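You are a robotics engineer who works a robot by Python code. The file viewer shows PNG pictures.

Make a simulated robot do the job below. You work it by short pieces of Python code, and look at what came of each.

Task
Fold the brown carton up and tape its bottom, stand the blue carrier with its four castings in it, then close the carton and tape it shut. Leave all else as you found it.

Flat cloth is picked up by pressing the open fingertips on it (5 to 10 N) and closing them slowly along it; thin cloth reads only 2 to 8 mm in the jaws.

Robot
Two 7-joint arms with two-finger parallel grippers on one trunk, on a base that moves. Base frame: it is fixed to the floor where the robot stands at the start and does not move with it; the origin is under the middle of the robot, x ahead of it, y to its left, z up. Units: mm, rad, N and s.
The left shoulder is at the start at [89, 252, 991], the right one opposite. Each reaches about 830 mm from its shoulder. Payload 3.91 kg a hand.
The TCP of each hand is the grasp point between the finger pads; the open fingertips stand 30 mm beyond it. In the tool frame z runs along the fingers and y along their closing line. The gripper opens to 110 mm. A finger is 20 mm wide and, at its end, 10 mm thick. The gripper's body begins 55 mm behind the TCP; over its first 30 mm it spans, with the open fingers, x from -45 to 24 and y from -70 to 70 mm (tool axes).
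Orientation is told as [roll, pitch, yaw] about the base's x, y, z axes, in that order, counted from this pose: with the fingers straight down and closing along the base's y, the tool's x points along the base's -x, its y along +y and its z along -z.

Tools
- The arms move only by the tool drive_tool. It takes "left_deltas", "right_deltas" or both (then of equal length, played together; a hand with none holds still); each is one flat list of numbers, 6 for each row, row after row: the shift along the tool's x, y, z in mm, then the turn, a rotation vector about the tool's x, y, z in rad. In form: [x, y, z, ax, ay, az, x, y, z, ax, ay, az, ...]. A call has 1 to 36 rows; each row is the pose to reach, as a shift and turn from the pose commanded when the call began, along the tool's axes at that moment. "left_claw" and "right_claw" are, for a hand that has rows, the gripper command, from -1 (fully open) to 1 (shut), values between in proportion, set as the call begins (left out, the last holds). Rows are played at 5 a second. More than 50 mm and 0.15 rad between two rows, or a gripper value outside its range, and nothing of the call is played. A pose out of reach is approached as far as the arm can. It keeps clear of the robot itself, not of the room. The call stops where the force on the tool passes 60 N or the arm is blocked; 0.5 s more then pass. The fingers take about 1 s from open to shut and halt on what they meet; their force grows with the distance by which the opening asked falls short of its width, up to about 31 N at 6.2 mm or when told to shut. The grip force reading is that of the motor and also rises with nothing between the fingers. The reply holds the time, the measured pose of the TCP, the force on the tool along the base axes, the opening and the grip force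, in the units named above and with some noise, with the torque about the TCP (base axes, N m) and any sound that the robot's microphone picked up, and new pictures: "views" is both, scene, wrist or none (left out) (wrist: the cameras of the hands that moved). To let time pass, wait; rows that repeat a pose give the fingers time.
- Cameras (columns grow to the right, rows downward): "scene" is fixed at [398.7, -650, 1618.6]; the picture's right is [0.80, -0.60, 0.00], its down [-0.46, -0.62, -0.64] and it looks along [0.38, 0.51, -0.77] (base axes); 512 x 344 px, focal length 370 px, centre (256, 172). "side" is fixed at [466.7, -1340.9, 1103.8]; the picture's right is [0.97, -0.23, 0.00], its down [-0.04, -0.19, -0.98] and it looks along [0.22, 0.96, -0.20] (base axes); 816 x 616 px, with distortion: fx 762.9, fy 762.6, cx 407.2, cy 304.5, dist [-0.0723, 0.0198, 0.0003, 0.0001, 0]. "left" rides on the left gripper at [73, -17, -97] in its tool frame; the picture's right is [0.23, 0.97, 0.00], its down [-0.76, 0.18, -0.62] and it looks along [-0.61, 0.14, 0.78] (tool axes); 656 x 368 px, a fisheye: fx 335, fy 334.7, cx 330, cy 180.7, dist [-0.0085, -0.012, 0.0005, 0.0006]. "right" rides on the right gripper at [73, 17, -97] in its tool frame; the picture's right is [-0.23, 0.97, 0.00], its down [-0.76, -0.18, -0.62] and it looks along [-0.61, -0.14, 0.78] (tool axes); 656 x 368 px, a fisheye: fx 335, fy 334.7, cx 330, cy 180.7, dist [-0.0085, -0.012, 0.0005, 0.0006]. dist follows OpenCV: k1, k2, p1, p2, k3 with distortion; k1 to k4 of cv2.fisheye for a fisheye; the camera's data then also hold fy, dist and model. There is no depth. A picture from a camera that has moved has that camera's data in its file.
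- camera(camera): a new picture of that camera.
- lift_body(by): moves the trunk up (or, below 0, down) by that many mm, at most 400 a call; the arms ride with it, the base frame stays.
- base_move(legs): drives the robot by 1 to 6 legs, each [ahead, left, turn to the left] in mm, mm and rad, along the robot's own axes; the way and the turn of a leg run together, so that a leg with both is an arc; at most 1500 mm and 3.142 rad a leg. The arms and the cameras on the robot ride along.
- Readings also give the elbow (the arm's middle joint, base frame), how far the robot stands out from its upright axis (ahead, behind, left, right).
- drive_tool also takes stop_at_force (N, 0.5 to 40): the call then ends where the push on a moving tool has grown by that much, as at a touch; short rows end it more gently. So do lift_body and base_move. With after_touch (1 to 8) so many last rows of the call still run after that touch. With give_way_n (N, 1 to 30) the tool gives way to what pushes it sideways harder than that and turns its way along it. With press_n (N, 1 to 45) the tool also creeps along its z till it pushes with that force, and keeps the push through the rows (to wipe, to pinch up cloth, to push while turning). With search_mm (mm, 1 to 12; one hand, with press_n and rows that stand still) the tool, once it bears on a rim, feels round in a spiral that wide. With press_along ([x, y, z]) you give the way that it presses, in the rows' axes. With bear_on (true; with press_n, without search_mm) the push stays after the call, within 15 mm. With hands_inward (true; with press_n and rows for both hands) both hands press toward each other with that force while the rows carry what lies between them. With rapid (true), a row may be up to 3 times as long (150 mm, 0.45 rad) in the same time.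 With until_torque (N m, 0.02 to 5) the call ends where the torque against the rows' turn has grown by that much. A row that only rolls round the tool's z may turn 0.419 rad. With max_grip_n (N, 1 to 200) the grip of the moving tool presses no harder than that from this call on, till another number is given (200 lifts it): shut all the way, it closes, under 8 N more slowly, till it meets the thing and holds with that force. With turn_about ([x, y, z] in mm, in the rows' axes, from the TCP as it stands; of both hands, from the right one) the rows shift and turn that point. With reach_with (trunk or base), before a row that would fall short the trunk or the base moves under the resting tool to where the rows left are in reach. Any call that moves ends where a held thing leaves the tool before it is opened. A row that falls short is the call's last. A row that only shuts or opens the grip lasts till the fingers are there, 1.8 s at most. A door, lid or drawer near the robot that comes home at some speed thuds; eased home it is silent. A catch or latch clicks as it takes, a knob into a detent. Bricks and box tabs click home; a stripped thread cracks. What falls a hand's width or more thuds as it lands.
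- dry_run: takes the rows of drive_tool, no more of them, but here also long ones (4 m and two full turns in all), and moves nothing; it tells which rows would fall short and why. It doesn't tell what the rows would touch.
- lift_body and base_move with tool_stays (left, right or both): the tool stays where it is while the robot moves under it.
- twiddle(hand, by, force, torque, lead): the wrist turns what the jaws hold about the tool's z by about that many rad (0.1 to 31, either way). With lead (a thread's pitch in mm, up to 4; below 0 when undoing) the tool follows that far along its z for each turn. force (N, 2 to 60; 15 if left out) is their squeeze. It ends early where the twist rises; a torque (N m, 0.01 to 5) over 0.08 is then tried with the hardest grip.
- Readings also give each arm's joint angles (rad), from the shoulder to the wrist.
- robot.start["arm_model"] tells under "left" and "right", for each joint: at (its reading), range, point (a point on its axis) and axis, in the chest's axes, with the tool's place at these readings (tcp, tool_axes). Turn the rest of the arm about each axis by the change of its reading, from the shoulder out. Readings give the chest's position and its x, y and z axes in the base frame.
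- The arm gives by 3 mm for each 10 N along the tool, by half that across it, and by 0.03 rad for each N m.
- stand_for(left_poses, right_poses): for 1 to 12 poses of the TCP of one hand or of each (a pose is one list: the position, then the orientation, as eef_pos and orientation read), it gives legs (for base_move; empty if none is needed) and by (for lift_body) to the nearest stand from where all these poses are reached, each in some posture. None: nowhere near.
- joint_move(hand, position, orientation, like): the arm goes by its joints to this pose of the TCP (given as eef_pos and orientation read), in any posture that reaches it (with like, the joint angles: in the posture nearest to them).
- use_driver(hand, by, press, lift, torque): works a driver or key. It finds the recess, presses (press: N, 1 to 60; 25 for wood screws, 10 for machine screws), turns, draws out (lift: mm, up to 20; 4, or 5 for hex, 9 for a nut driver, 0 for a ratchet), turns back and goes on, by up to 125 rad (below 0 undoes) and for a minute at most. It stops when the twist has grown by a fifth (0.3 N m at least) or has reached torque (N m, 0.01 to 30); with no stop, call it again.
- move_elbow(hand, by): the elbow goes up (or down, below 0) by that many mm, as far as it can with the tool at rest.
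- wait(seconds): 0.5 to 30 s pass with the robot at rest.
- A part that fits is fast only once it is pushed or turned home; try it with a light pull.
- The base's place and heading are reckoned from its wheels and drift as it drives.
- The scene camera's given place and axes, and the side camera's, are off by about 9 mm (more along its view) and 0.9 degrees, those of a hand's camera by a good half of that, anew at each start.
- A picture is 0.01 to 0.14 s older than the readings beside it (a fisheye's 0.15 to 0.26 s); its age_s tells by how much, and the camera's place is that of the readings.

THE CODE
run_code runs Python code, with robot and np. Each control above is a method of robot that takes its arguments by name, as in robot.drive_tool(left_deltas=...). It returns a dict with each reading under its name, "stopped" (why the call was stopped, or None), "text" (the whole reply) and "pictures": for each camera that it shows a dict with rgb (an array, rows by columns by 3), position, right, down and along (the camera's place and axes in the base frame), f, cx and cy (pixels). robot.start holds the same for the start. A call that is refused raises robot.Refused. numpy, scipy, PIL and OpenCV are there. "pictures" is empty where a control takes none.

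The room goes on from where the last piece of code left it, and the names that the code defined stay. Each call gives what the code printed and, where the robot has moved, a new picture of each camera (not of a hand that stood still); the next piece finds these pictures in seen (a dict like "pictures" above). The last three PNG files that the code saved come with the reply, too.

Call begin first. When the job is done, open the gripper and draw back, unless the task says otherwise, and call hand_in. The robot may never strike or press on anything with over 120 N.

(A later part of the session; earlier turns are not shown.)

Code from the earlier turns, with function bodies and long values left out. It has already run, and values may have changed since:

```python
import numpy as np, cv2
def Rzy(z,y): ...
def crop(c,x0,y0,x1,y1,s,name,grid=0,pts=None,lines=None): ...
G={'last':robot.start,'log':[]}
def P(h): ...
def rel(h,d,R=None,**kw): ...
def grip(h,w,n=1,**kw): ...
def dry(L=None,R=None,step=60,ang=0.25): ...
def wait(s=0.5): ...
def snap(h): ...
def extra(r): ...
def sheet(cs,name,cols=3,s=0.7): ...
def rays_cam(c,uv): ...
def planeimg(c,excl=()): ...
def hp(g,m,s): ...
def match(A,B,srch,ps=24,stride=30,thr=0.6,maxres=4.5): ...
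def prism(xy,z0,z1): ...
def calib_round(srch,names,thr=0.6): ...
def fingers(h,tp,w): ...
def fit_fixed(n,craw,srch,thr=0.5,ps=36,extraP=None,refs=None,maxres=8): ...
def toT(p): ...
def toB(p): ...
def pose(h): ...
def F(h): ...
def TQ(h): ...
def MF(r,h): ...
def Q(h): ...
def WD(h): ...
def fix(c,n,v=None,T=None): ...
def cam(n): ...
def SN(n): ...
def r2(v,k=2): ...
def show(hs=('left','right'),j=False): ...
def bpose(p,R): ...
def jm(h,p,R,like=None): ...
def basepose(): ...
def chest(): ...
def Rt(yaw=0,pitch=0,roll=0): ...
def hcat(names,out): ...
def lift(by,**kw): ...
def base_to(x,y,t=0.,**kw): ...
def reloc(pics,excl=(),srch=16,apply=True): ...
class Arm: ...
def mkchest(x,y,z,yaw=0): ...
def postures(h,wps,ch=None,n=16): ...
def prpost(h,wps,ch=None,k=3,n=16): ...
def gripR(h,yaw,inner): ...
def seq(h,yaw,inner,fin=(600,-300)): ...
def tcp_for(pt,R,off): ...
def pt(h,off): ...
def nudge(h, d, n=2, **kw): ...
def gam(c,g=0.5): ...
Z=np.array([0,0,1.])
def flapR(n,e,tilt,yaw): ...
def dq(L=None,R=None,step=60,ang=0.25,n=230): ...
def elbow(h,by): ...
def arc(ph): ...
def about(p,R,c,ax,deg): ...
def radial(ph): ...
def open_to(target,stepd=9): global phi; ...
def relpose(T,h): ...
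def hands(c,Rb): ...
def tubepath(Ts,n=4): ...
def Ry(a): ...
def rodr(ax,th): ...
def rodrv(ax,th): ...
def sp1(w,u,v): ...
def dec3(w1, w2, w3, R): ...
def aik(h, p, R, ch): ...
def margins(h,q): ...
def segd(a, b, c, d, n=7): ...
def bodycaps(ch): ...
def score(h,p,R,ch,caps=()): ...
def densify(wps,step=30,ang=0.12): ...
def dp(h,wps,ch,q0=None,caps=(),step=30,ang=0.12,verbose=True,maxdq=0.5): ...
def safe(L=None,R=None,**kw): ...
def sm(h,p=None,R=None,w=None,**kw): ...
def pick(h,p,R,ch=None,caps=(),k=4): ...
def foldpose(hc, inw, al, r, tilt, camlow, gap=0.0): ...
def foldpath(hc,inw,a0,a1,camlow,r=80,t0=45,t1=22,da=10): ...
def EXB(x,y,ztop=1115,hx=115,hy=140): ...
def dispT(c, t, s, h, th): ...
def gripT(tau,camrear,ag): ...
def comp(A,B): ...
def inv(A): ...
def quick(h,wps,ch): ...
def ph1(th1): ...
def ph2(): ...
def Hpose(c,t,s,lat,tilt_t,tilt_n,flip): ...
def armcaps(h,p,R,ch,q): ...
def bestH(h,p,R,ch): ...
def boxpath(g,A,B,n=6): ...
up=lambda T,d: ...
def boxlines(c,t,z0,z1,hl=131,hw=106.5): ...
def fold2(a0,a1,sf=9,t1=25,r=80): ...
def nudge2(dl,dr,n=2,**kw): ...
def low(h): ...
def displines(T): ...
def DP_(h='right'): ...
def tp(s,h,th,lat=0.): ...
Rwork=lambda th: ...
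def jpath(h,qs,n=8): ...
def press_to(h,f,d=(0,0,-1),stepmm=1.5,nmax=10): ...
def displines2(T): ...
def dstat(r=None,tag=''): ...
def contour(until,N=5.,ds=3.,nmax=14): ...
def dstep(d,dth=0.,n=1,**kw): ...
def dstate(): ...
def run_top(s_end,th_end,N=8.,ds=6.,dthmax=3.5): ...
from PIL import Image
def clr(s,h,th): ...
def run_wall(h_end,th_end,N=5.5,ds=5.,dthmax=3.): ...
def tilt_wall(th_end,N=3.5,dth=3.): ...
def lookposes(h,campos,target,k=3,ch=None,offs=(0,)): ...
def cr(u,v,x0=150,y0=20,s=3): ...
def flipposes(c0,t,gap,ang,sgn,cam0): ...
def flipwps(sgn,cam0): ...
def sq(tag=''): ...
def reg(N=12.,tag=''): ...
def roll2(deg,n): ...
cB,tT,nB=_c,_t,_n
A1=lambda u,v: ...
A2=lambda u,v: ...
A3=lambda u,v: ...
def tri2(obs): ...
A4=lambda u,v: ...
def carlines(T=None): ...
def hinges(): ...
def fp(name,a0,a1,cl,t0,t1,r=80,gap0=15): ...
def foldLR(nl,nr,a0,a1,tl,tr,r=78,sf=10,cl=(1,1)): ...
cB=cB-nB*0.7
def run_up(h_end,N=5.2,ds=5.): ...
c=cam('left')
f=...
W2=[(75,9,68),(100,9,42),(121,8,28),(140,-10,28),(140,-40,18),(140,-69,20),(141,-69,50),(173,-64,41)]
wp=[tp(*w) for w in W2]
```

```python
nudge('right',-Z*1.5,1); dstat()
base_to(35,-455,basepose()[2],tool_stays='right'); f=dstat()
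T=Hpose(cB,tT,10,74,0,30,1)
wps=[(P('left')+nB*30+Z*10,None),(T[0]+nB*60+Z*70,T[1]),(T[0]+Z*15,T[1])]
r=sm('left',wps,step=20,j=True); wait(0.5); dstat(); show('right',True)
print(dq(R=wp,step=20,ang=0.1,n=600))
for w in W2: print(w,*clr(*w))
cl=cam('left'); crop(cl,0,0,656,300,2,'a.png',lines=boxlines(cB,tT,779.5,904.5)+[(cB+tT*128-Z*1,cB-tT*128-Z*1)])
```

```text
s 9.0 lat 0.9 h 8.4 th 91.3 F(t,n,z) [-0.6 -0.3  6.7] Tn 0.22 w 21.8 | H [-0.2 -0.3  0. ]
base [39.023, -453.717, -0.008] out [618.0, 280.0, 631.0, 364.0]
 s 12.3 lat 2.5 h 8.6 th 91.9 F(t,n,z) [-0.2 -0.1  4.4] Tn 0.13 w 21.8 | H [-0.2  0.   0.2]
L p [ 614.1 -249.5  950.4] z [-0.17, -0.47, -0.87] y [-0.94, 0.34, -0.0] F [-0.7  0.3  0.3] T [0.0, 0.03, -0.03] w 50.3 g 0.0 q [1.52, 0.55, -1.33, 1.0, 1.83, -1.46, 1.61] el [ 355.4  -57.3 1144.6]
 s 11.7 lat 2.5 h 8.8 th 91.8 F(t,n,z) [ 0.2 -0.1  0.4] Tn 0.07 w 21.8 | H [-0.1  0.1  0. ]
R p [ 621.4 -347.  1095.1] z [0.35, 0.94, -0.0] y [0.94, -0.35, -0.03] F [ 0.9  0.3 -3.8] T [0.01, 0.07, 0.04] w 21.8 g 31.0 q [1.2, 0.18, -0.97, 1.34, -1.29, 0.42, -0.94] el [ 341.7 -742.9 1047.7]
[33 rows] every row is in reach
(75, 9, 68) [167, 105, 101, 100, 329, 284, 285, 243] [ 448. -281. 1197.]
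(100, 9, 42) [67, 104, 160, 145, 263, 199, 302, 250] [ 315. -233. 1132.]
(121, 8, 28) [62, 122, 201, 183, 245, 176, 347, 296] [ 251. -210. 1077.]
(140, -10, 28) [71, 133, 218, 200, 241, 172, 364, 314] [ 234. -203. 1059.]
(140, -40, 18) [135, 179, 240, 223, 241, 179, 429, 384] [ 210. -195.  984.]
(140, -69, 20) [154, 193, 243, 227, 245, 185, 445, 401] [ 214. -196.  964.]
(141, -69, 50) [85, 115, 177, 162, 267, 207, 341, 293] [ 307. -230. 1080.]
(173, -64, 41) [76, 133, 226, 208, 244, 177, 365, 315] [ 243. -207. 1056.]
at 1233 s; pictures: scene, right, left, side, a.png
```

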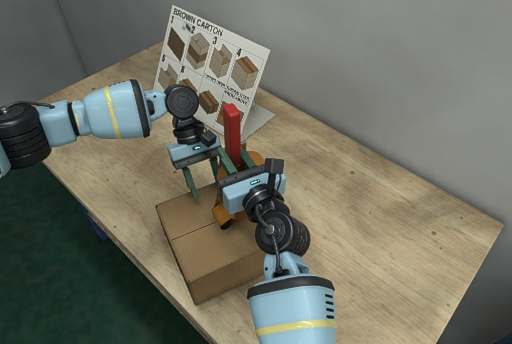

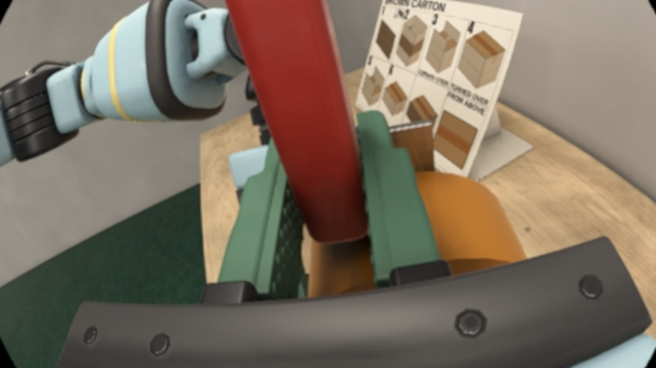

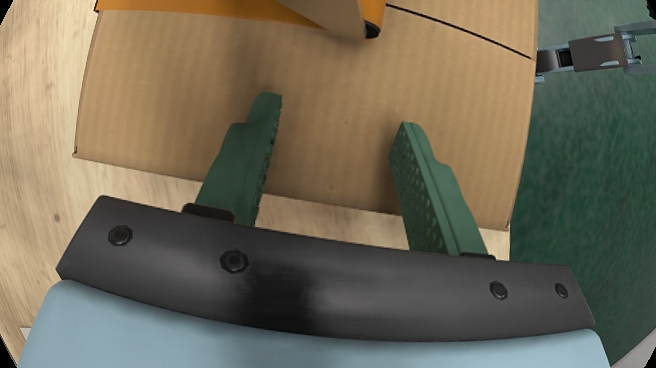

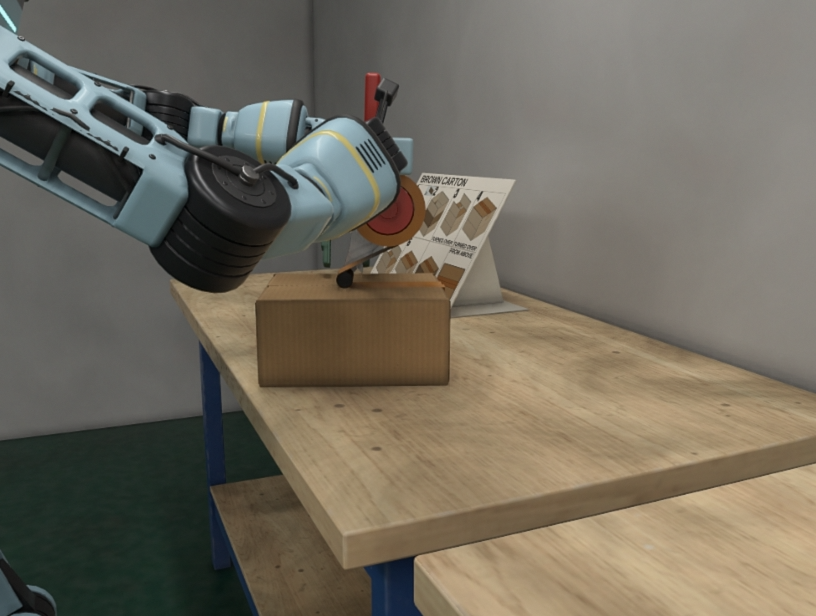

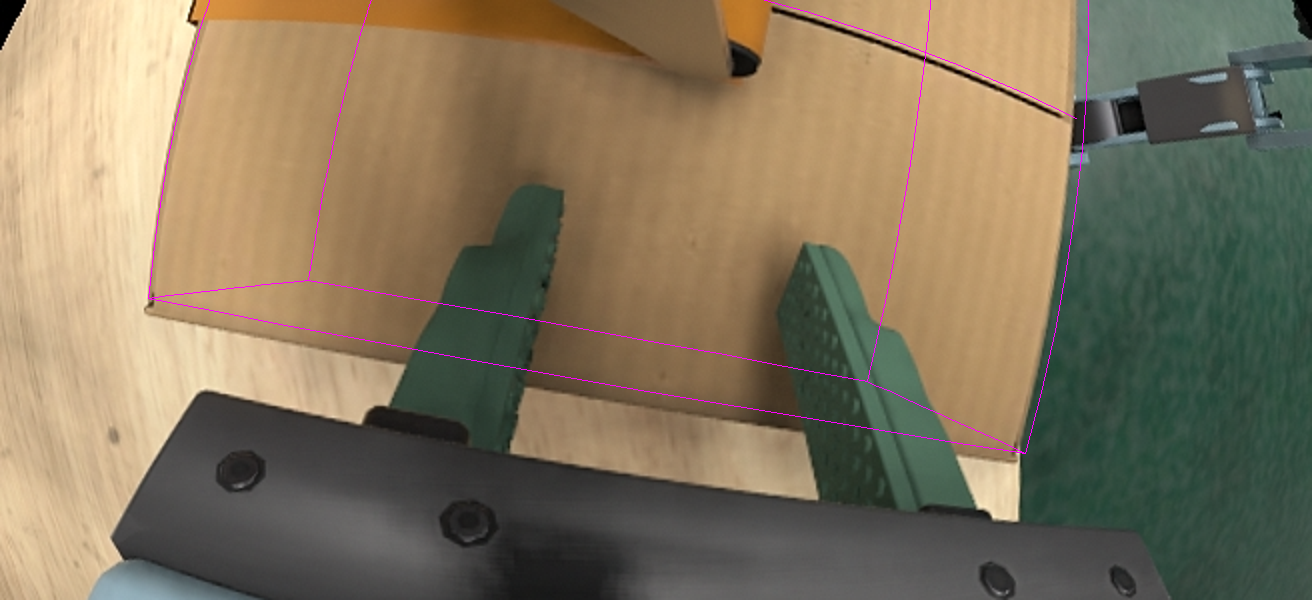

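```python
cB=cB+nB*1.5
rel('left',-Z*22,step=2,stop_at_force=5); press_to('left',15)
elbow('right',70)
for k in range(6):
    f=dstat()
    if f[2]>6: break
    nudge('right',-Z*0.9,1)
run_top(70,68,N=8); show('right',True)
```

```text
>> stopped in row 10 (left hand): the force on the tool changed by as much as was asked; the commanded pose now lies on the row's line, as far along as the tool got
L p [ 616.4 -248.5  935.4] z [-0.17, -0.47, -0.86] y [-0.94, 0.34, -0.0] F [-0.5 -0.2  0.9] T [-0.04, -0.01, 0.0] w 50.1 g 0.0
left presses [-0.9  0.  14.1] at [ 616.  -248.6  935.1]
R p [ 620.5 -348.6 1096.6] z [0.34, 0.94, -0.0] y [0.94, -0.34, -0.03] F [ 0.6 -0.4 -4.5] T [-0.02, 0.1, -0.02] w 21.8 g 31.1 q [1.45, 0.28, -1.39, 1.34, -0.31, 0.2, -1.6] el [ 369.9 -770.6 1111.7]
 s 12.1 lat -0.9 h 9.8 th 91.8 F(t,n,z) [ 0.  -0.2  0.2] Tn 0.09 w 21.8 | H [ 0.8 -0.7 13. ]
 s 13.0 lat 0.4 h 9.0 th 91.8 F(t,n,z) [-0.3 -0.2  2. ] Tn 0.13 w 21.8 | H [ 0.8 -0.5 13.3]
 s 12.2 lat 0.2 h 9.5 th 91.9 F(t,n,z) [-0.9  0.4  5. ] Tn 0.21 w 21.8 | H [ 0.4  0.3 13.3]
 s 12.0 lat 0.4 h 9.5 th 91.8 F(t,n,z) [-0.6 -0.5  8. ] Tn 0.24 w 21.8 | H [-0.1 -0.  12.8]
 s 12.2 lat 0.3 h 9.5 th 91.9 F(t,n,z) [-0.9 -0.4  8.1] Tn 0.22 w 21.8 | H [ 0.   0.3 12.8]
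 s 18.6 lat 0.5 h 9.7 th 88.4 F(t,n,z) [-0.7  0.   6.4] Tn 0.13 w 21.8 | H [ 0.3  0.4 12.6]
  rip s 24.7 lat -0.0 h 9.7 th 84.7 F(t,n,z) [-0.8  0.6  9. ] Tn 0.09 w 21.8 | H [-0.   0.2 12.8]
 s 27.9 lat -2.1 h 8.5 th 81.1 F(t,n,z) [-0.7  0.3  6.5] Tn 0.01 w 21.8 | H [ 0.2  0.2 12.1]
 s 37.2 lat 0.2 h 9.9 th 77.6 F(t,n,z) [-0.7 -0.2  5.7] Tn -0.01 w 21.8 | H [ 0.1  0.1 12.2]
  rip s 43.4 lat -1.4 h 9.1 th 73.9 F(t,n,z) [-0.2 -0.3  7.3] Tn -0.03 w 21.8 | H [-0.3  0.1 12.7]
 s 46.9 lat 0.5 h 9.1 th 70.3 F(t,n,z) [-0.1  0.   6.9] Tn -0.15 w 21.8 | H [ 0.1  0.3 12.3]
 s 50.2 lat -0.0 h 9.6 th 67.7 F(t,n,z) [-0.6  0.2  6.6] Tn -0.26 w 21.8 | H [ 0.1  0.  12.8]
 s 56.2 lat 0.8 h 8.8 th 67.5 F(t,n,z) [-1.2 -0.6  8.1] Tn -0.32 w 21.8 | H [ 0.2  0.7 12.3]
  rip s 61.7 lat 1.3 h 8.1 th 67.5 F(t,n,z) [-0.9  0.   8.2] Tn -0.32 w 21.8 | H [ 0.3  0.  12.4]
 s 70.1 lat -0.9 h 7.5 th 67.6 F(t,n,z) [-0.3  0.2  8.7] Tn -0.31 w 21.8 | H [-0.2 -0.2 12.3]
R p [ 492.4 -302.6 1094.5] z [0.34, 0.94, 0.0] y [0.87, -0.32, 0.38] F [1.1 0.3 4.6] T [-0.09, -0.3, 0.02] w 21.8 g 30.7 q [1.47, 0.31, -1.56, 1.78, -0.47, -0.25, -1.85] el [ 367.7 -779.2 1112.4]
at 1260 s; pictures: scene, right, left, side
```

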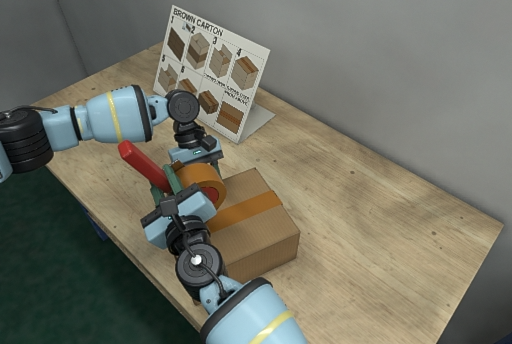

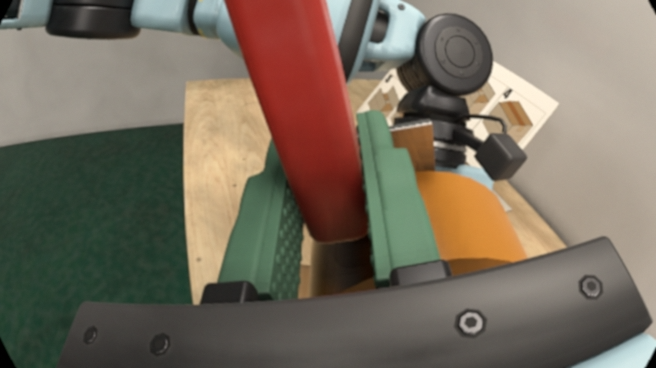

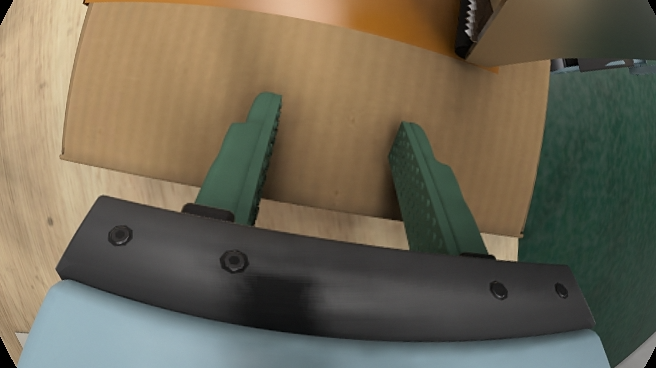

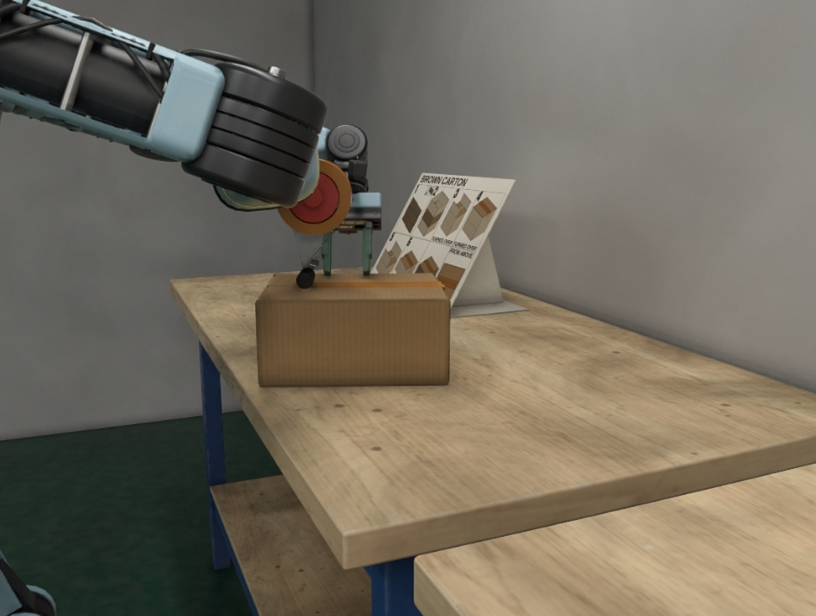

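```python
elbow('right',60)
for k in range(5):
    f=dstat()
    if f[2]>5.5: break
    nudge('right',-Z*0.9,1)
wp=[tp(*w) for w in W2[1:]]; print(dq(R=wp,step=20,ang=0.1,n=600))
run_top(98,40,N=6.5,ds=3.3); run_top(121,28,N=6.,ds=4.); show('right',True)
```

```text
R p [ 492.1 -302.2 1094.7] z [0.34, 0.94, 0.0] y [0.87, -0.32, 0.38] F [-0.1  0.5  4. ] T [0.0, -0.13, 0.0] w 21.8 g 31.4 q [1.7, 0.28, -1.82, 1.78, -0.86, -0.4, -1.25] el [ 389.4 -776.2 1176.8]
 s 70.2 lat 0.7 h 9.5 th 67.8 F(t,n,z) [-0.4  0.6  8.2] Tn -0.12 w 21.8 | H [ 0.1  0.  12.3]
[26 rows] every row is in reach
 s 70.2 lat 0.7 h 9.5 th 67.8 F(t,n,z) [-0.1  0.4  8.4] Tn -0.16 w 21.8 | H [ 0.2  0.1 12.2]
 s 73.1 lat -2.4 h 8.5 th 64.6 F(t,n,z) [-0.6  0.3  6.6] Tn -0.27 w 21.8 | H [ 0.1  0.3 12.2]
 s 76.2 lat -1.0 h 8.5 th 60.8 F(t,n,z) [-0.2 -0.2  6.1] Tn -0.23 w 21.8 | H [ 0.4  0.  12.2]
 s 78.0 lat -0.9 h 8.4 th 56.8 F(t,n,z) [-1.1  0.3  6.5] Tn -0.44 w 21.8 | H [ 0.1  0.1 12.3]
 s 81.8 lat 0.6 h 8.9 th 53.3 F(t,n,z) [-0.4 -0.2  6.9] Tn -0.42 w 21.8 | H [ 0.1 -0.1 12.4]
  rip s 85.3 lat 0.8 h 7.6 th 50.2 F(t,n,z) [-0.3 -0.   5. ] Tn -0.26 w 21.8 | H [ 0.4 -0.1 12.4]
 s 90.1 lat 1.3 h 8.8 th 46.7 F(t,n,z) [-0.3  0.1  5.7] Tn -0.37 w 21.8 | H [ 0.1 -0.  12.3]
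 s 93.3 lat 0.7 h 8.5 th 43.3 F(t,n,z) [ 0.2 -0.6  6.3] Tn -0.40 w 21.8 | H [-0.3 -0.2 12.2]
 s 95.6 lat -0.8 h 8.1 th 40.2 F(t,n,z) [-0.3  0.1  3.8] Tn -0.25 w 21.8 | H [ 0.3 -0.2 11.9]
 s 97.1 lat -0.0 h 9.9 th 39.7 F(t,n,z) [-0.   0.1  5.2] Tn -0.42 w 21.8 | H [-0.  -0.3 12.9]
 s 97.1 lat -0.0 h 9.9 th 39.7 F(t,n,z) [-0.3 -0.3  4.7] Tn -0.43 w 21.8 | H [ 0.5 -0.1 12.3]
 s 103.6 lat 1.2 h 8.7 th 36.0 F(t,n,z) [-0.4  0.1  6.4] Tn -0.60 w 21.8 | H [-0.5 -0.3 12.1]
  rip s 106.8 lat -1.2 h 8.2 th 32.6 F(t,n,z) [-0.7  0.3  5.5] Tn -0.53 w 21.8 | H [ 0.2  0.1 12.1]
 s 109.9 lat -1.0 h 7.9 th 29.2 F(t,n,z) [ 0.5 -0.1  5.7] Tn -0.51 w 21.8 | H [ 0.2 -0.2 12.1]
 s 113.6 lat -1.6 h 8.0 th 27.8 F(t,n,z) [-0.5  0.   6. ] Tn -0.68 w 21.8 | H [ 0.5 -0.1 12.3]
 s 118.1 lat -0.4 h 8.7 th 28.0 F(t,n,z) [-0.3  0.1  6.4] Tn -0.65 w 21.8 | H [-0.   0.2 12.2]
 s 121.5 lat -0.9 h 8.0 th 28.0 F(t,n,z) [-0.1 -0.3  6. ] Tn -0.58 w 21.8 | H [ 0.1  0.4 12.1]
R p [ 343.6 -247.1 1029.6] z [0.35, 0.94, -0.0] y [0.44, -0.16, 0.88] F [-0.3 -0.7  2.3] T [-0.23, -0.54, -0.09] w 21.8 g 30.9 q [1.77, -0.08, -2.18, 1.96, -0.69, -1.02, -2.01] el [ 393.7 -661.3 1196. ]
at 1284 s; pictures: scene, right, side
```

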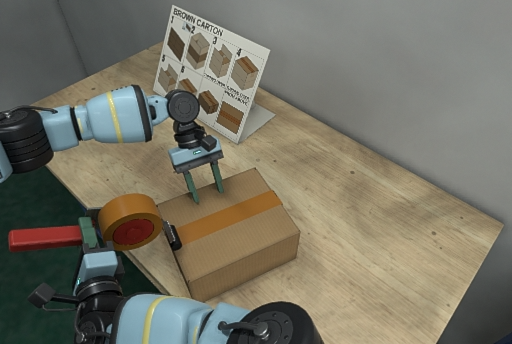

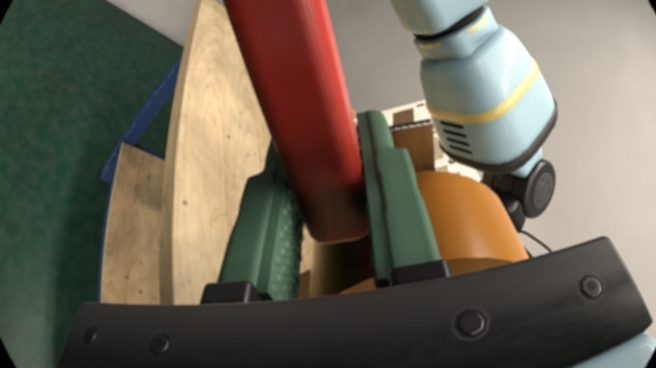

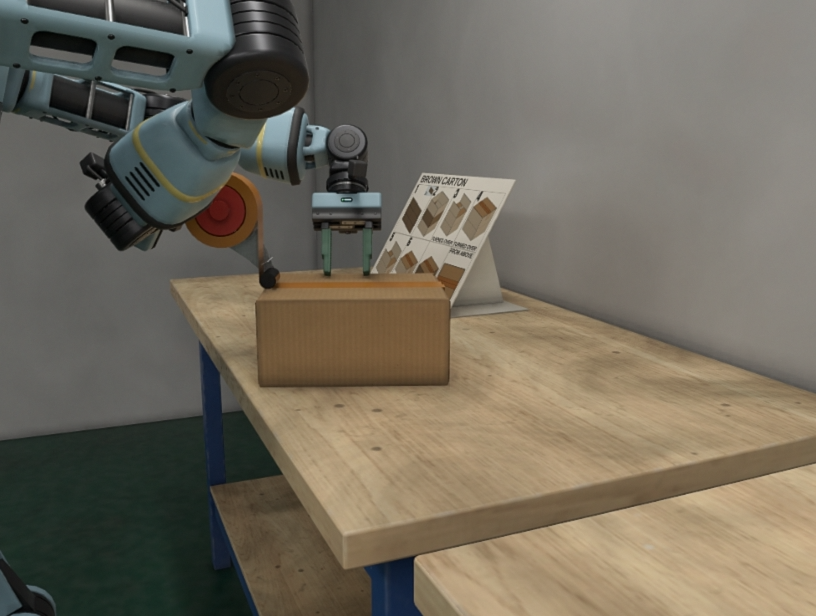

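```python
G['nrm2']=np.array([0.,1.])
contour(lambda f:dstate()[2]<-9,N=5.5,ds=2.5,nmax=20)
f=dstat()
if f[0]>2 and dstate()[2]<-7:
    run_wall(-40,19); run_wall(-69,20)
show('right',True)
```

```text
s 121.4 lat -0.9 h 8.0 th 28.0 F(t,n,z) [ 0.3 -0.8  5.8] Tn -0.56 w 21.8 | H [ 0.1 -0.  11.9]
 s 121.8 lat -0.6 h 7.8 th 28.2 F(t,n,z) [-0.4  0.   4.5] Tn -0.50 w 21.8 | H [ 0.7 -0.2 12.4]
 s 125.8 lat -0.3 h 9.2 th 28.0 F(t,n,z) [-0.1 -0.4  5.8] Tn -0.58 w 21.8 | H [ 0.2  0.1 12.4]
 s 129.4 lat -0.0 h 8.0 th 28.4 F(t,n,z) [ 1.2 -0.4  5.5] Tn -0.25 w 21.8 | H [-0.2 -0.  12.4]
 s 134.0 lat 0.1 h 5.1 th 29.2 F(t,n,z) [ 2.4 -0.2  2.7] Tn 0.21 w 21.8 | H [-0.4 -0.1 12.1]
 s 136.3 lat 2.0 h 2.2 th 29.3 F(t,n,z) [3.8 0.2 3.5] Tn 0.24 w 21.8 | H [-0.7 -0.1 12. ]
 s 135.6 lat -0.5 h 1.1 th 28.9 F(t,n,z) [3.9 0.3 4.7] Tn 0.04 w 21.8 | H [-0.7  0.1 11.8]
 s 136.7 lat 0.2 h 0.2 th 28.4 F(t,n,z) [ 2.7 -0.3  5.8] Tn -0.22 w 21.8 | H [-0.6  0.2 12.2]
 s 142.2 lat 0.5 h -3.9 th 29.5 F(t,n,z) [3.1 0.2 1.6] Tn 0.37 w 21.8 | H [ 0.  -0.  12.1]
  >> heard: rip
 s 142.5 lat 0.1 h -8.9 th 30.2 F(t,n,z) [3.9 0.1 0.4] Tn 0.65 w 21.8 | H [-0.2  0.3 12. ]
 s 142.7 lat -1.4 h -11.4 th 30.3 F(t,n,z) [3.4 0.3 0.4] Tn 0.65 w 21.8 | H [-0.2 -0.3 12.1]
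 s 142.6 lat -1.4 h -11.4 th 30.2 F(t,n,z) [3.6 0.1 0.2] Tn 0.65 w 21.8 | H [ 0.1 -0.3 12.1]
 s 142.6 lat -1.4 h -11.4 th 30.2 F(t,n,z) [4.  0.2 0.3] Tn 0.66 w 21.8 | H [-0.1 -0.2 12. ]
 s 141.9 lat 0.8 h -15.2 th 27.2 F(t,n,z) [ 3.1 -0.   0.4] Tn 0.56 w 21.8 | H [ 0.  -0.1 12.3]
 s 142.0 lat -0.7 h -17.5 th 24.3 F(t,n,z) [ 4.9 -0.2  0.5] Tn 0.73 w 21.8 | H [-0.4 -0.8 12.1]
  rip s 141.1 lat 1.1 h -22.5 th 21.5 F(t,n,z) [ 4.7 -0.6  0.5] Tn 0.66 w 21.8 | H [-0.5 -0.5 12. ]
 s 142.1 lat 0.3 h -27.4 th 19.0 F(t,n,z) [ 4.8 -0.1 -0. ] Tn 0.65 w 21.8 | H [-0.8 -0.5 11.9]
 s 142.3 lat 0.0 h -34.1 th 18.9 F(t,n,z) [5.5 0.1 0.4] Tn 0.66 w 21.8 | H [-0.8 -0.5 12.1]
 s 140.0 lat -0.6 h -38.0 th 19.2 F(t,n,z) [6.7 0.  0.8] Tn 0.75 w 21.8 | H [-1.1 -0.1 12.1]
 s 141.3 lat 1.1 h -40.1 th 19.2 F(t,n,z) [ 6.8 -0.   0.3] Tn 0.71 w 21.8 | H [-1.4  0.1 11.7]
 s 141.1 lat 1.1 h -39.7 th 19.1 F(t,n,z) [ 6.4 -0.1  0.6] Tn 0.77 w 21.8 | H [-1.1 -0.1 11.8]
  rip s 141.1 lat 0.4 h -44.2 th 19.0 F(t,n,z) [ 5.8 -0.3  0.4] Tn 0.66 w 21.8 | H [-0.7  0.2 12. ]
 s 141.1 lat 1.2 h -49.7 th 19.0 F(t,n,z) [ 5.7 -0.5  0.3] Tn 0.72 w 21.8 | H [-1.2 -0.1 12.3]
 s 141.5 lat -0.7 h -52.9 th 19.0 F(t,n,z) [ 5.4 -0.3  0.7] Tn 0.68 w 21.8 | H [-1.  -0.2 12.2]
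 s 141.3 lat 1.2 h -60.6 th 19.0 F(t,n,z) [5.3 0.1 0.7] Tn 0.66 w 21.8 | H [-0.8 -0.  12.4]
  >> heard: snap, rip
 s 141.9 lat -0.5 h -64.9 th 19.0 F(t,n,z) [ 6.1 -0.3  0.4] Tn 0.69 w 21.8 | H [-1.1 -0.1 12.6]
 s 140.6 lat 0.6 h -67.9 th 18.9 F(t,n,z) [5.9 0.1 0.6] Tn 0.71 w 21.8 | H [-0.8 -0.5 11.8]
R p [ 309.9 -235.   929.2] z [0.34, 0.94, -0.0] y [0.3, -0.11, 0.95] F [-5.   1.3 -3.4] T [0.19, 0.68, 0.07] w 21.8 g 30.7 q [1.42, -0.08, -2.22, 1.75, -0.92, -0.96, -2.24] el [ 359.9 -657.6 1081.2]
at 1315 s; pictures: scene, right, side
```

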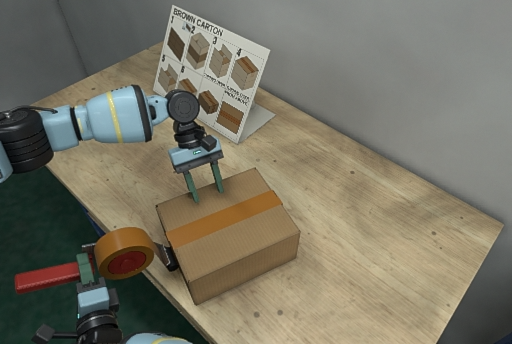

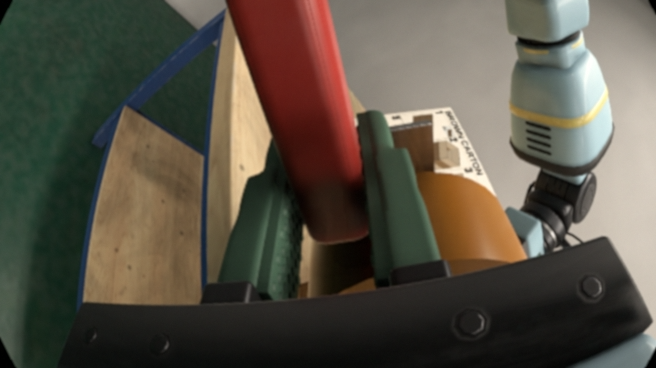

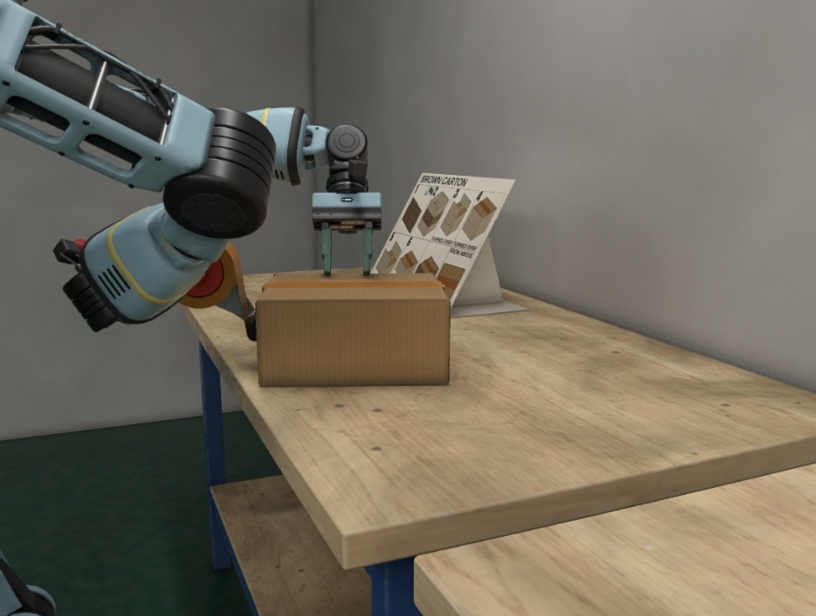

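```python
c=cam('side'); crop(c,200,250,320,400,7,'b.png')
c=cam('scene'); crop(c,120,190,240,320,7,'a.png')
c=cam('left'); crop(c,380,0,656,200,4,'c.png')
```

```text
at 1315 s; pictures: b.png, a.png, c.png
```

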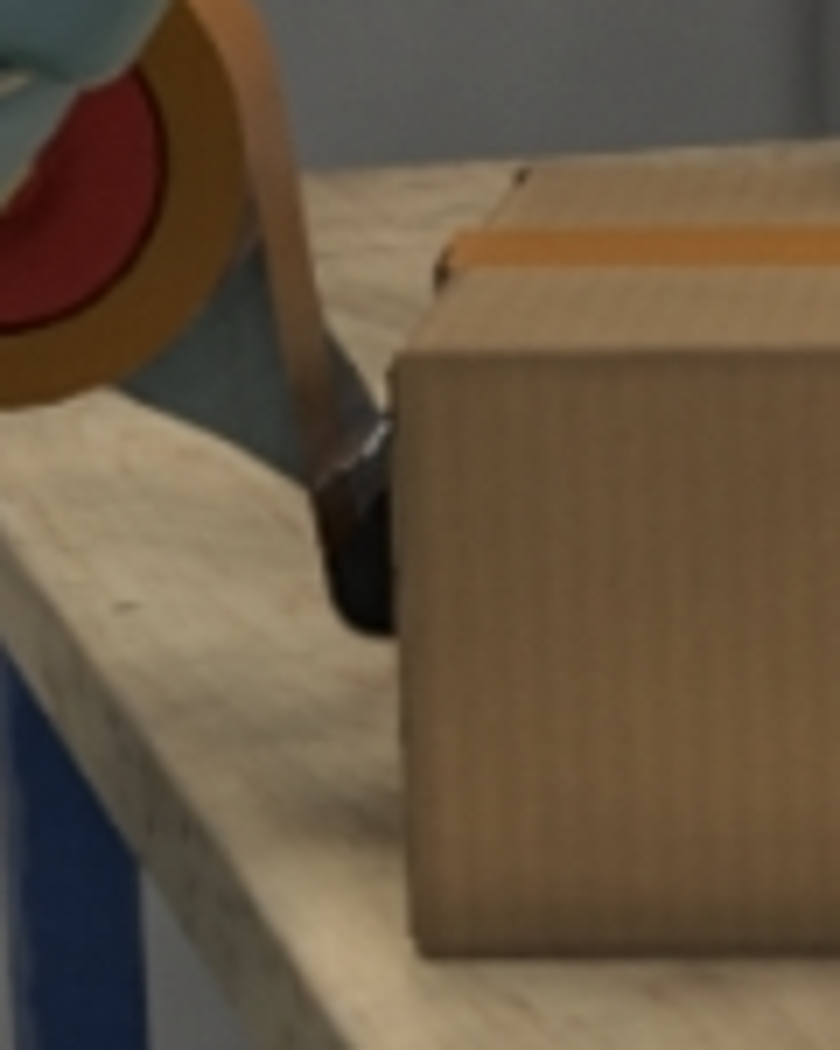

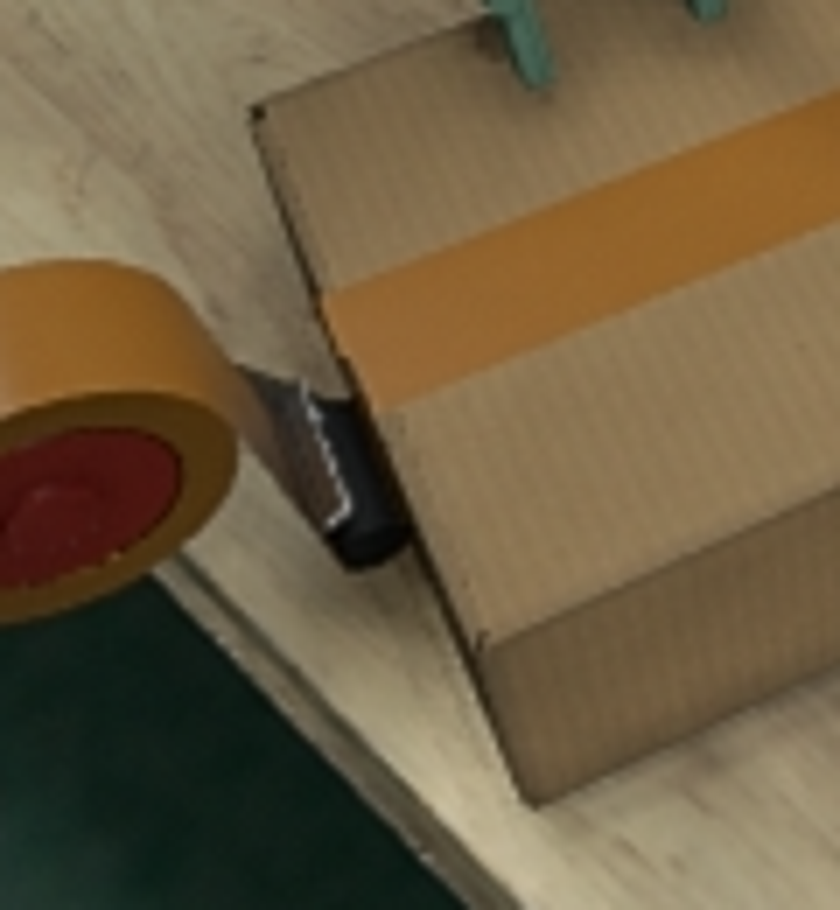

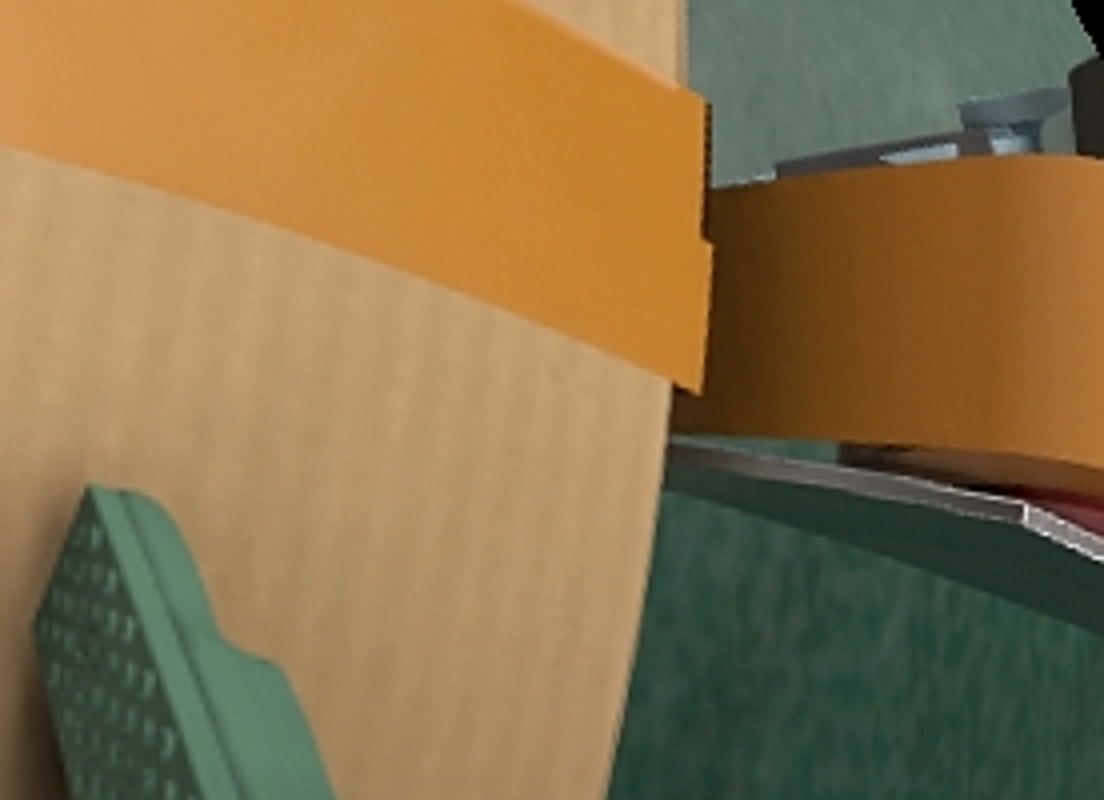

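```python
def tilt_cut(th_end=54,N=3.5):
    f=dstat()
    while True:
        s_,lat,h,th=dstate()
        if th>th_end-1: return False
        r=dstep(-tT*np.clip((N-f[0])*0.45,-1.5,1.2),3. if th<42 else 1.5,2); f=dstat()
        if 'snap' in extra(r): return True
        if f[0]>N+6 or abs(f[2])>6 or WD('right')>23.5: print('HALT'); return False
cut=tilt_cut(); print('cut',cut)
if cut:
    dstep(tT*6,-2,2); dstat(); dstep(tT*10,-3,3); dstat(); dstep(tT*18,-3,4); dstat()
c=cam('side'); crop(c,180,230,320,400,6,'b.png')
c=cam('scene'); crop(c,100,190,240,320,6,'a.png')
```

```text
s 140.6 lat 0.6 h -67.9 th 18.9 F(t,n,z) [ 5.7 -0.1  0.8] Tn 0.72 w 21.8 | H [-1.4  0.  12.3]
 s 141.9 lat 0.0 h -68.6 th 21.8 F(t,n,z) [ 3.8  0.  -0.3] Tn 0.65 w 21.8 | H [-0.6 -0.4 12.8]
 s 140.1 lat -1.8 h -69.2 th 24.6 F(t,n,z) [ 3.8 -0.6  0.2] Tn 0.71 w 21.8 | H [-0.5 -0.3 12.3]
 s 140.6 lat -0.8 h -67.7 th 27.8 F(t,n,z) [ 3.8  0.1 -0.6] Tn 0.70 w 21.8 | H [-0.7 -0.2 12.5]
 s 141.2 lat -0.4 h -69.1 th 30.8 F(t,n,z) [ 4.  -0.3 -0.3] Tn 0.81 w 21.8 | H [-0.6 -0.3 12.2]
 s 142.7 lat -0.7 h -66.6 th 33.7 F(t,n,z) [ 3.5 -0.6  0.4] Tn 0.70 w 21.8 | H [-0.7 -0.3 12. ]
 s 141.3 lat -2.3 h -66.2 th 36.7 F(t,n,z) [ 3.6 -0.1  0. ] Tn 0.81 w 21.8 | H [-0.6 -0.1 12.4]
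 s 142.2 lat -2.4 h -68.1 th 39.8 F(t,n,z) [ 3.4 -0.4 -0.2] Tn 0.74 w 21.8 | H [-0.8 -0.2 11.9]
 s 142.8 lat -1.2 h -67.7 th 42.6 F(t,n,z) [ 2.8  0.3 -0.2] Tn 0.68 w 21.8 | H [-0.5  0.1 12.8]
 s 143.7 lat 0.1 h -66.8 th 44.5 F(t,n,z) [ 3.6 -0.7 -0.2] Tn 0.83 w 21.8 | H [-0.8 -0.3 12.4]
 s 142.4 lat -1.0 h -68.1 th 45.9 F(t,n,z) [ 3.1 -0.3 -0.2] Tn 0.76 w 21.8 | H [-0.7 -0.3 12.3]
 s 140.6 lat -0.3 h -67.2 th 47.3 F(t,n,z) [3.5 0.  0.1] Tn 0.73 w 21.8 | H [-0.8 -0.3 12.7]
  >> heard: snap
 s 142.9 lat -0.5 h -66.2 th 48.8 F(t,n,z) [ 2.8  0.5 -1.2] Tn 0.72 w 21.8 | H [-0.2 -0.2 12.6]
cut True
 s 144.8 lat -0.9 h -64.6 th 45.7 F(t,n,z) [-0.3 -0.2 -0.1] Tn 0.24 w 21.8 | H [ 0.5 -0.1 13.1]
 s 153.6 lat -1.9 h -63.3 th 42.5 F(t,n,z) [0.1 0.1 0.2] Tn 0.29 w 21.8 | H [ 0.5 -0.7 12.8]
 s 170.3 lat -1.7 h -62.3 th 39.2 F(t,n,z) [ 0.   0.1 -0. ] Tn 0.27 w 21.8 | H [ 0.3 -0.3 12.5]
at 1337 s; pictures: scene, right, side, b.png, a.png
```

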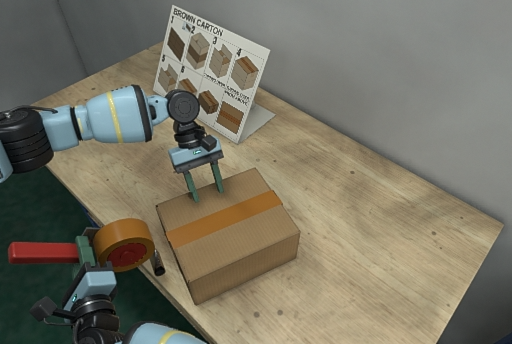

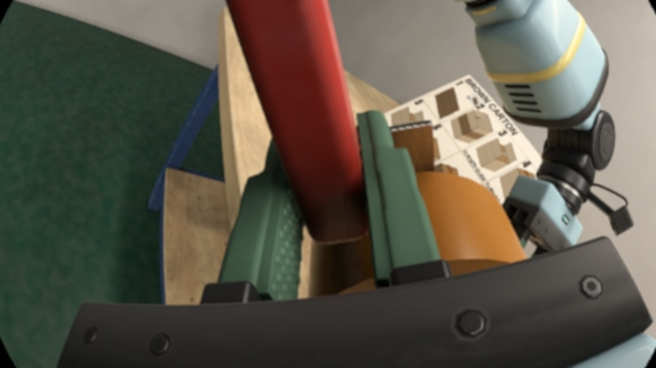

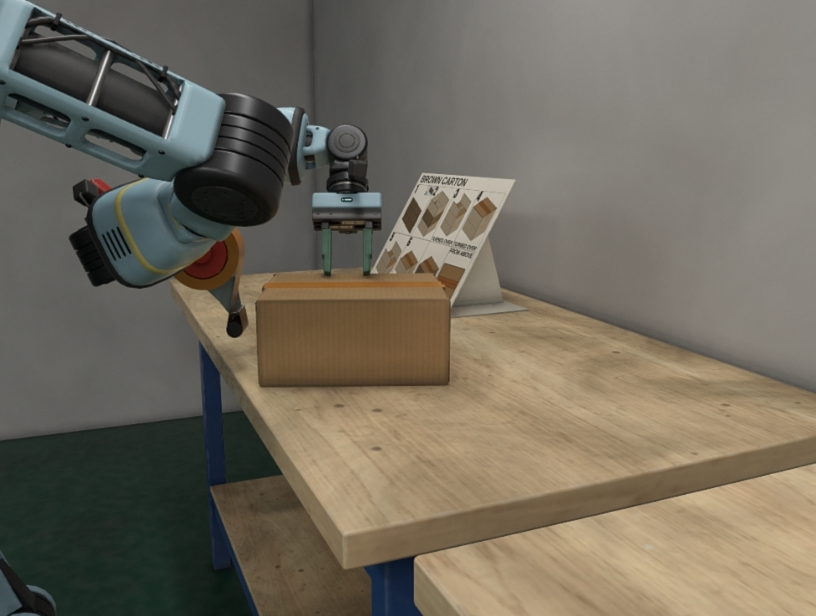

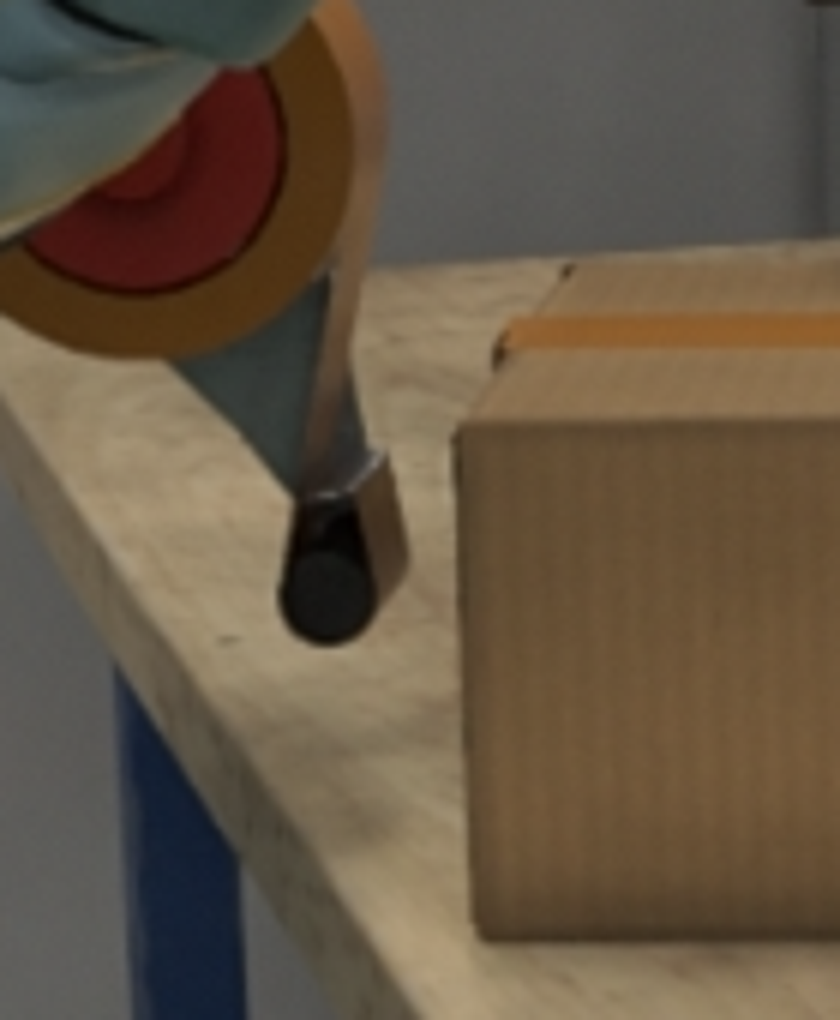

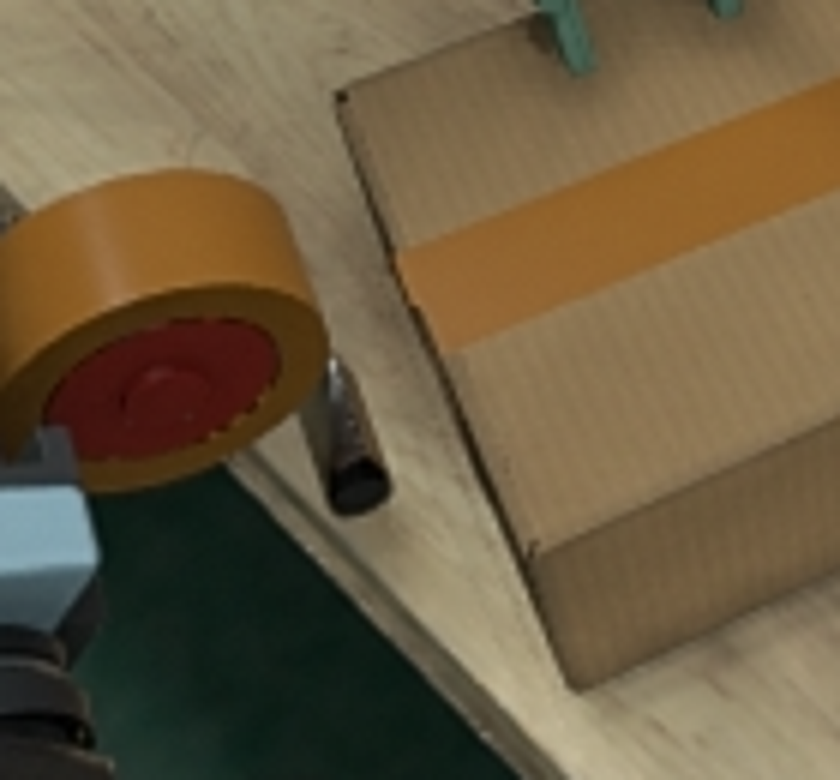

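```python
r=sm('right',[tp(185,-35,60,-20),tp(170,45,85,-100),tp(60,140,90,-220)],step=20,j=True)
rel('left',Z*40,step=8)
o=lookposes('left',cB+tT*290+nB*40+Z*60,cB+tT*128+Z*(-45),k=8)
```

```text
R p [ 495.2 -535.6 1225. ] z [0.34, 0.94, -0.0] y [0.94, -0.34, 0.0] F [ 0.4 -0.1 -4.1] T [0.01, 0.03, -0.02] w 21.8 g 30.5 q [1.75, 1.01, -1.48, 2.12, -0.33, 0.13, -1.26] el [ 267.  -975.6 1215.1]
L p [ 617.3 -248.7  968.4] z [-0.17, -0.47, -0.87] y [-0.94, 0.34, -0.0] F [-0.2 -0.5 -0.5] T [-0.01, 0.0, -0.01] w 50.4 g 0.1
  !! left off by 6.8 mm 0.007 rad
0.58 135 [ 423. -256.  901.] z [ 0.6 -0.8  0. ] x [-0.6 -0.4  0.8]
0.58 150 [ 422. -256.  901.] z [ 0.5 -0.9 -0.1] x [-0.7 -0.4  0.6]
0.58 165 [ 422. -256.  900.] z [ 0.3 -0.9 -0.2] x [-0.8 -0.4  0.4]
0.58 180 [ 422. -256.  900.] z [ 0.3 -0.9 -0.3] x [-0.9 -0.3  0.3]
0.58 195 [ 421. -256.  899.] z [ 0.2 -0.9 -0.5] x [-1.  -0.2  0.1]
0.57 120 [ 423. -256.  901.] z [ 0.7 -0.7  0.1] x [-0.4 -0.3  0.9]
0.54 210 [ 421. -256.  899.] z [ 0.1 -0.8 -0.6] x [-1.  -0.1 -0.1]
0.53 105 [ 424. -255.  902.] z [ 0.8 -0.6  0.1] x [-0.3 -0.2  0.9]
at 1344 s; pictures: scene, right, left, side
```

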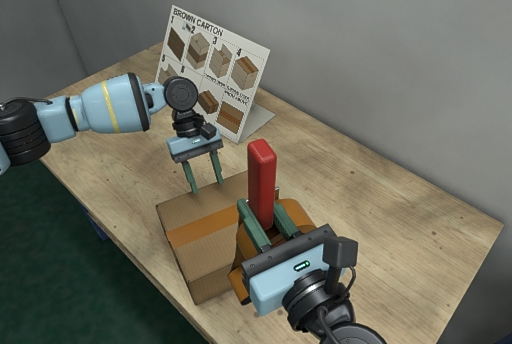

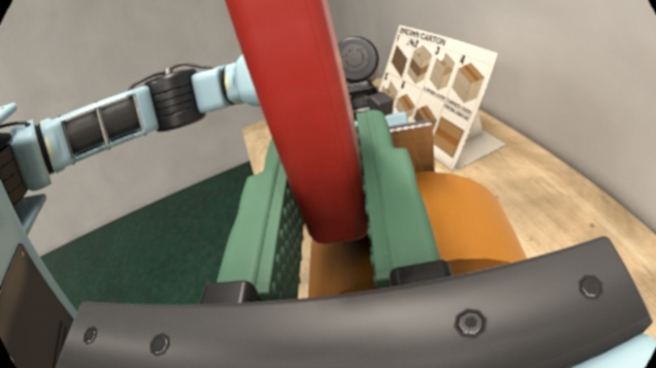

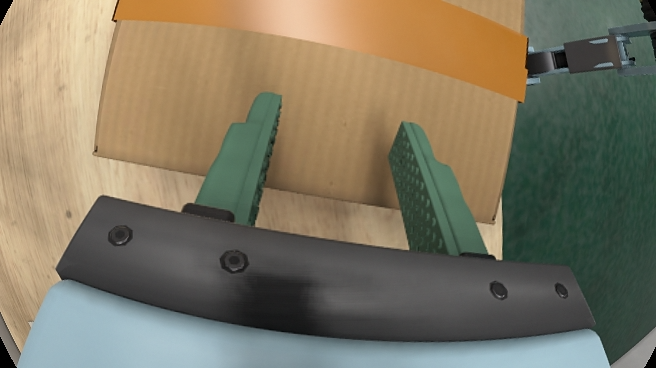

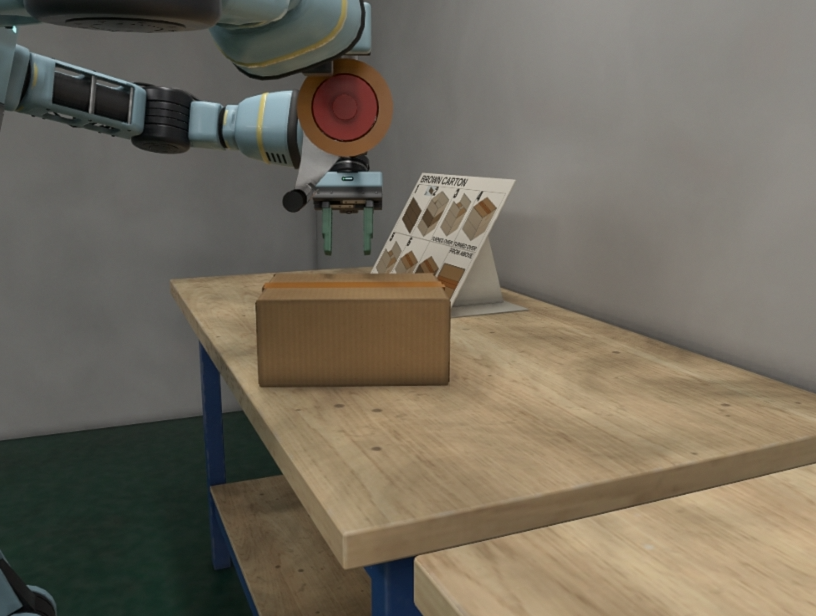

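```python
Rv=Rzy([0.05,-0.3,-0.95],[0.34,0.94,-0.3]); pv=cB+tT*215+nB*25+Z*20
r=sm('left',[(P('left')+Z*40,None),(pv+Z*80,Rv),(pv,Rv)],w=100,step=22,j=True); wait(0.6)
c=cam('left'); crop(c,150,20,510,280,3.3,'a.png')
im=np.asarray(Image.open('a.png').convert('RGB')).astype(float); Image.fromarray((255*(im/255)**0.55).astype(np.uint8)).save('a.png')
```

```text
L p [ 401.1 -235.8  926.8] z [0.05, -0.3, -0.95] y [0.32, 0.91, -0.27] F [ 0.1  0.8 -0.3] T [-0.01, -0.01, -0.01] w 99.4 g 0.0 q [1.31, 1.1, -1.39, 2.19, 1.32, -1.18, 0.75] el [ 229.2   81.4 1146.7]
at 1349 s; pictures: scene, right, left, side, a.png
```

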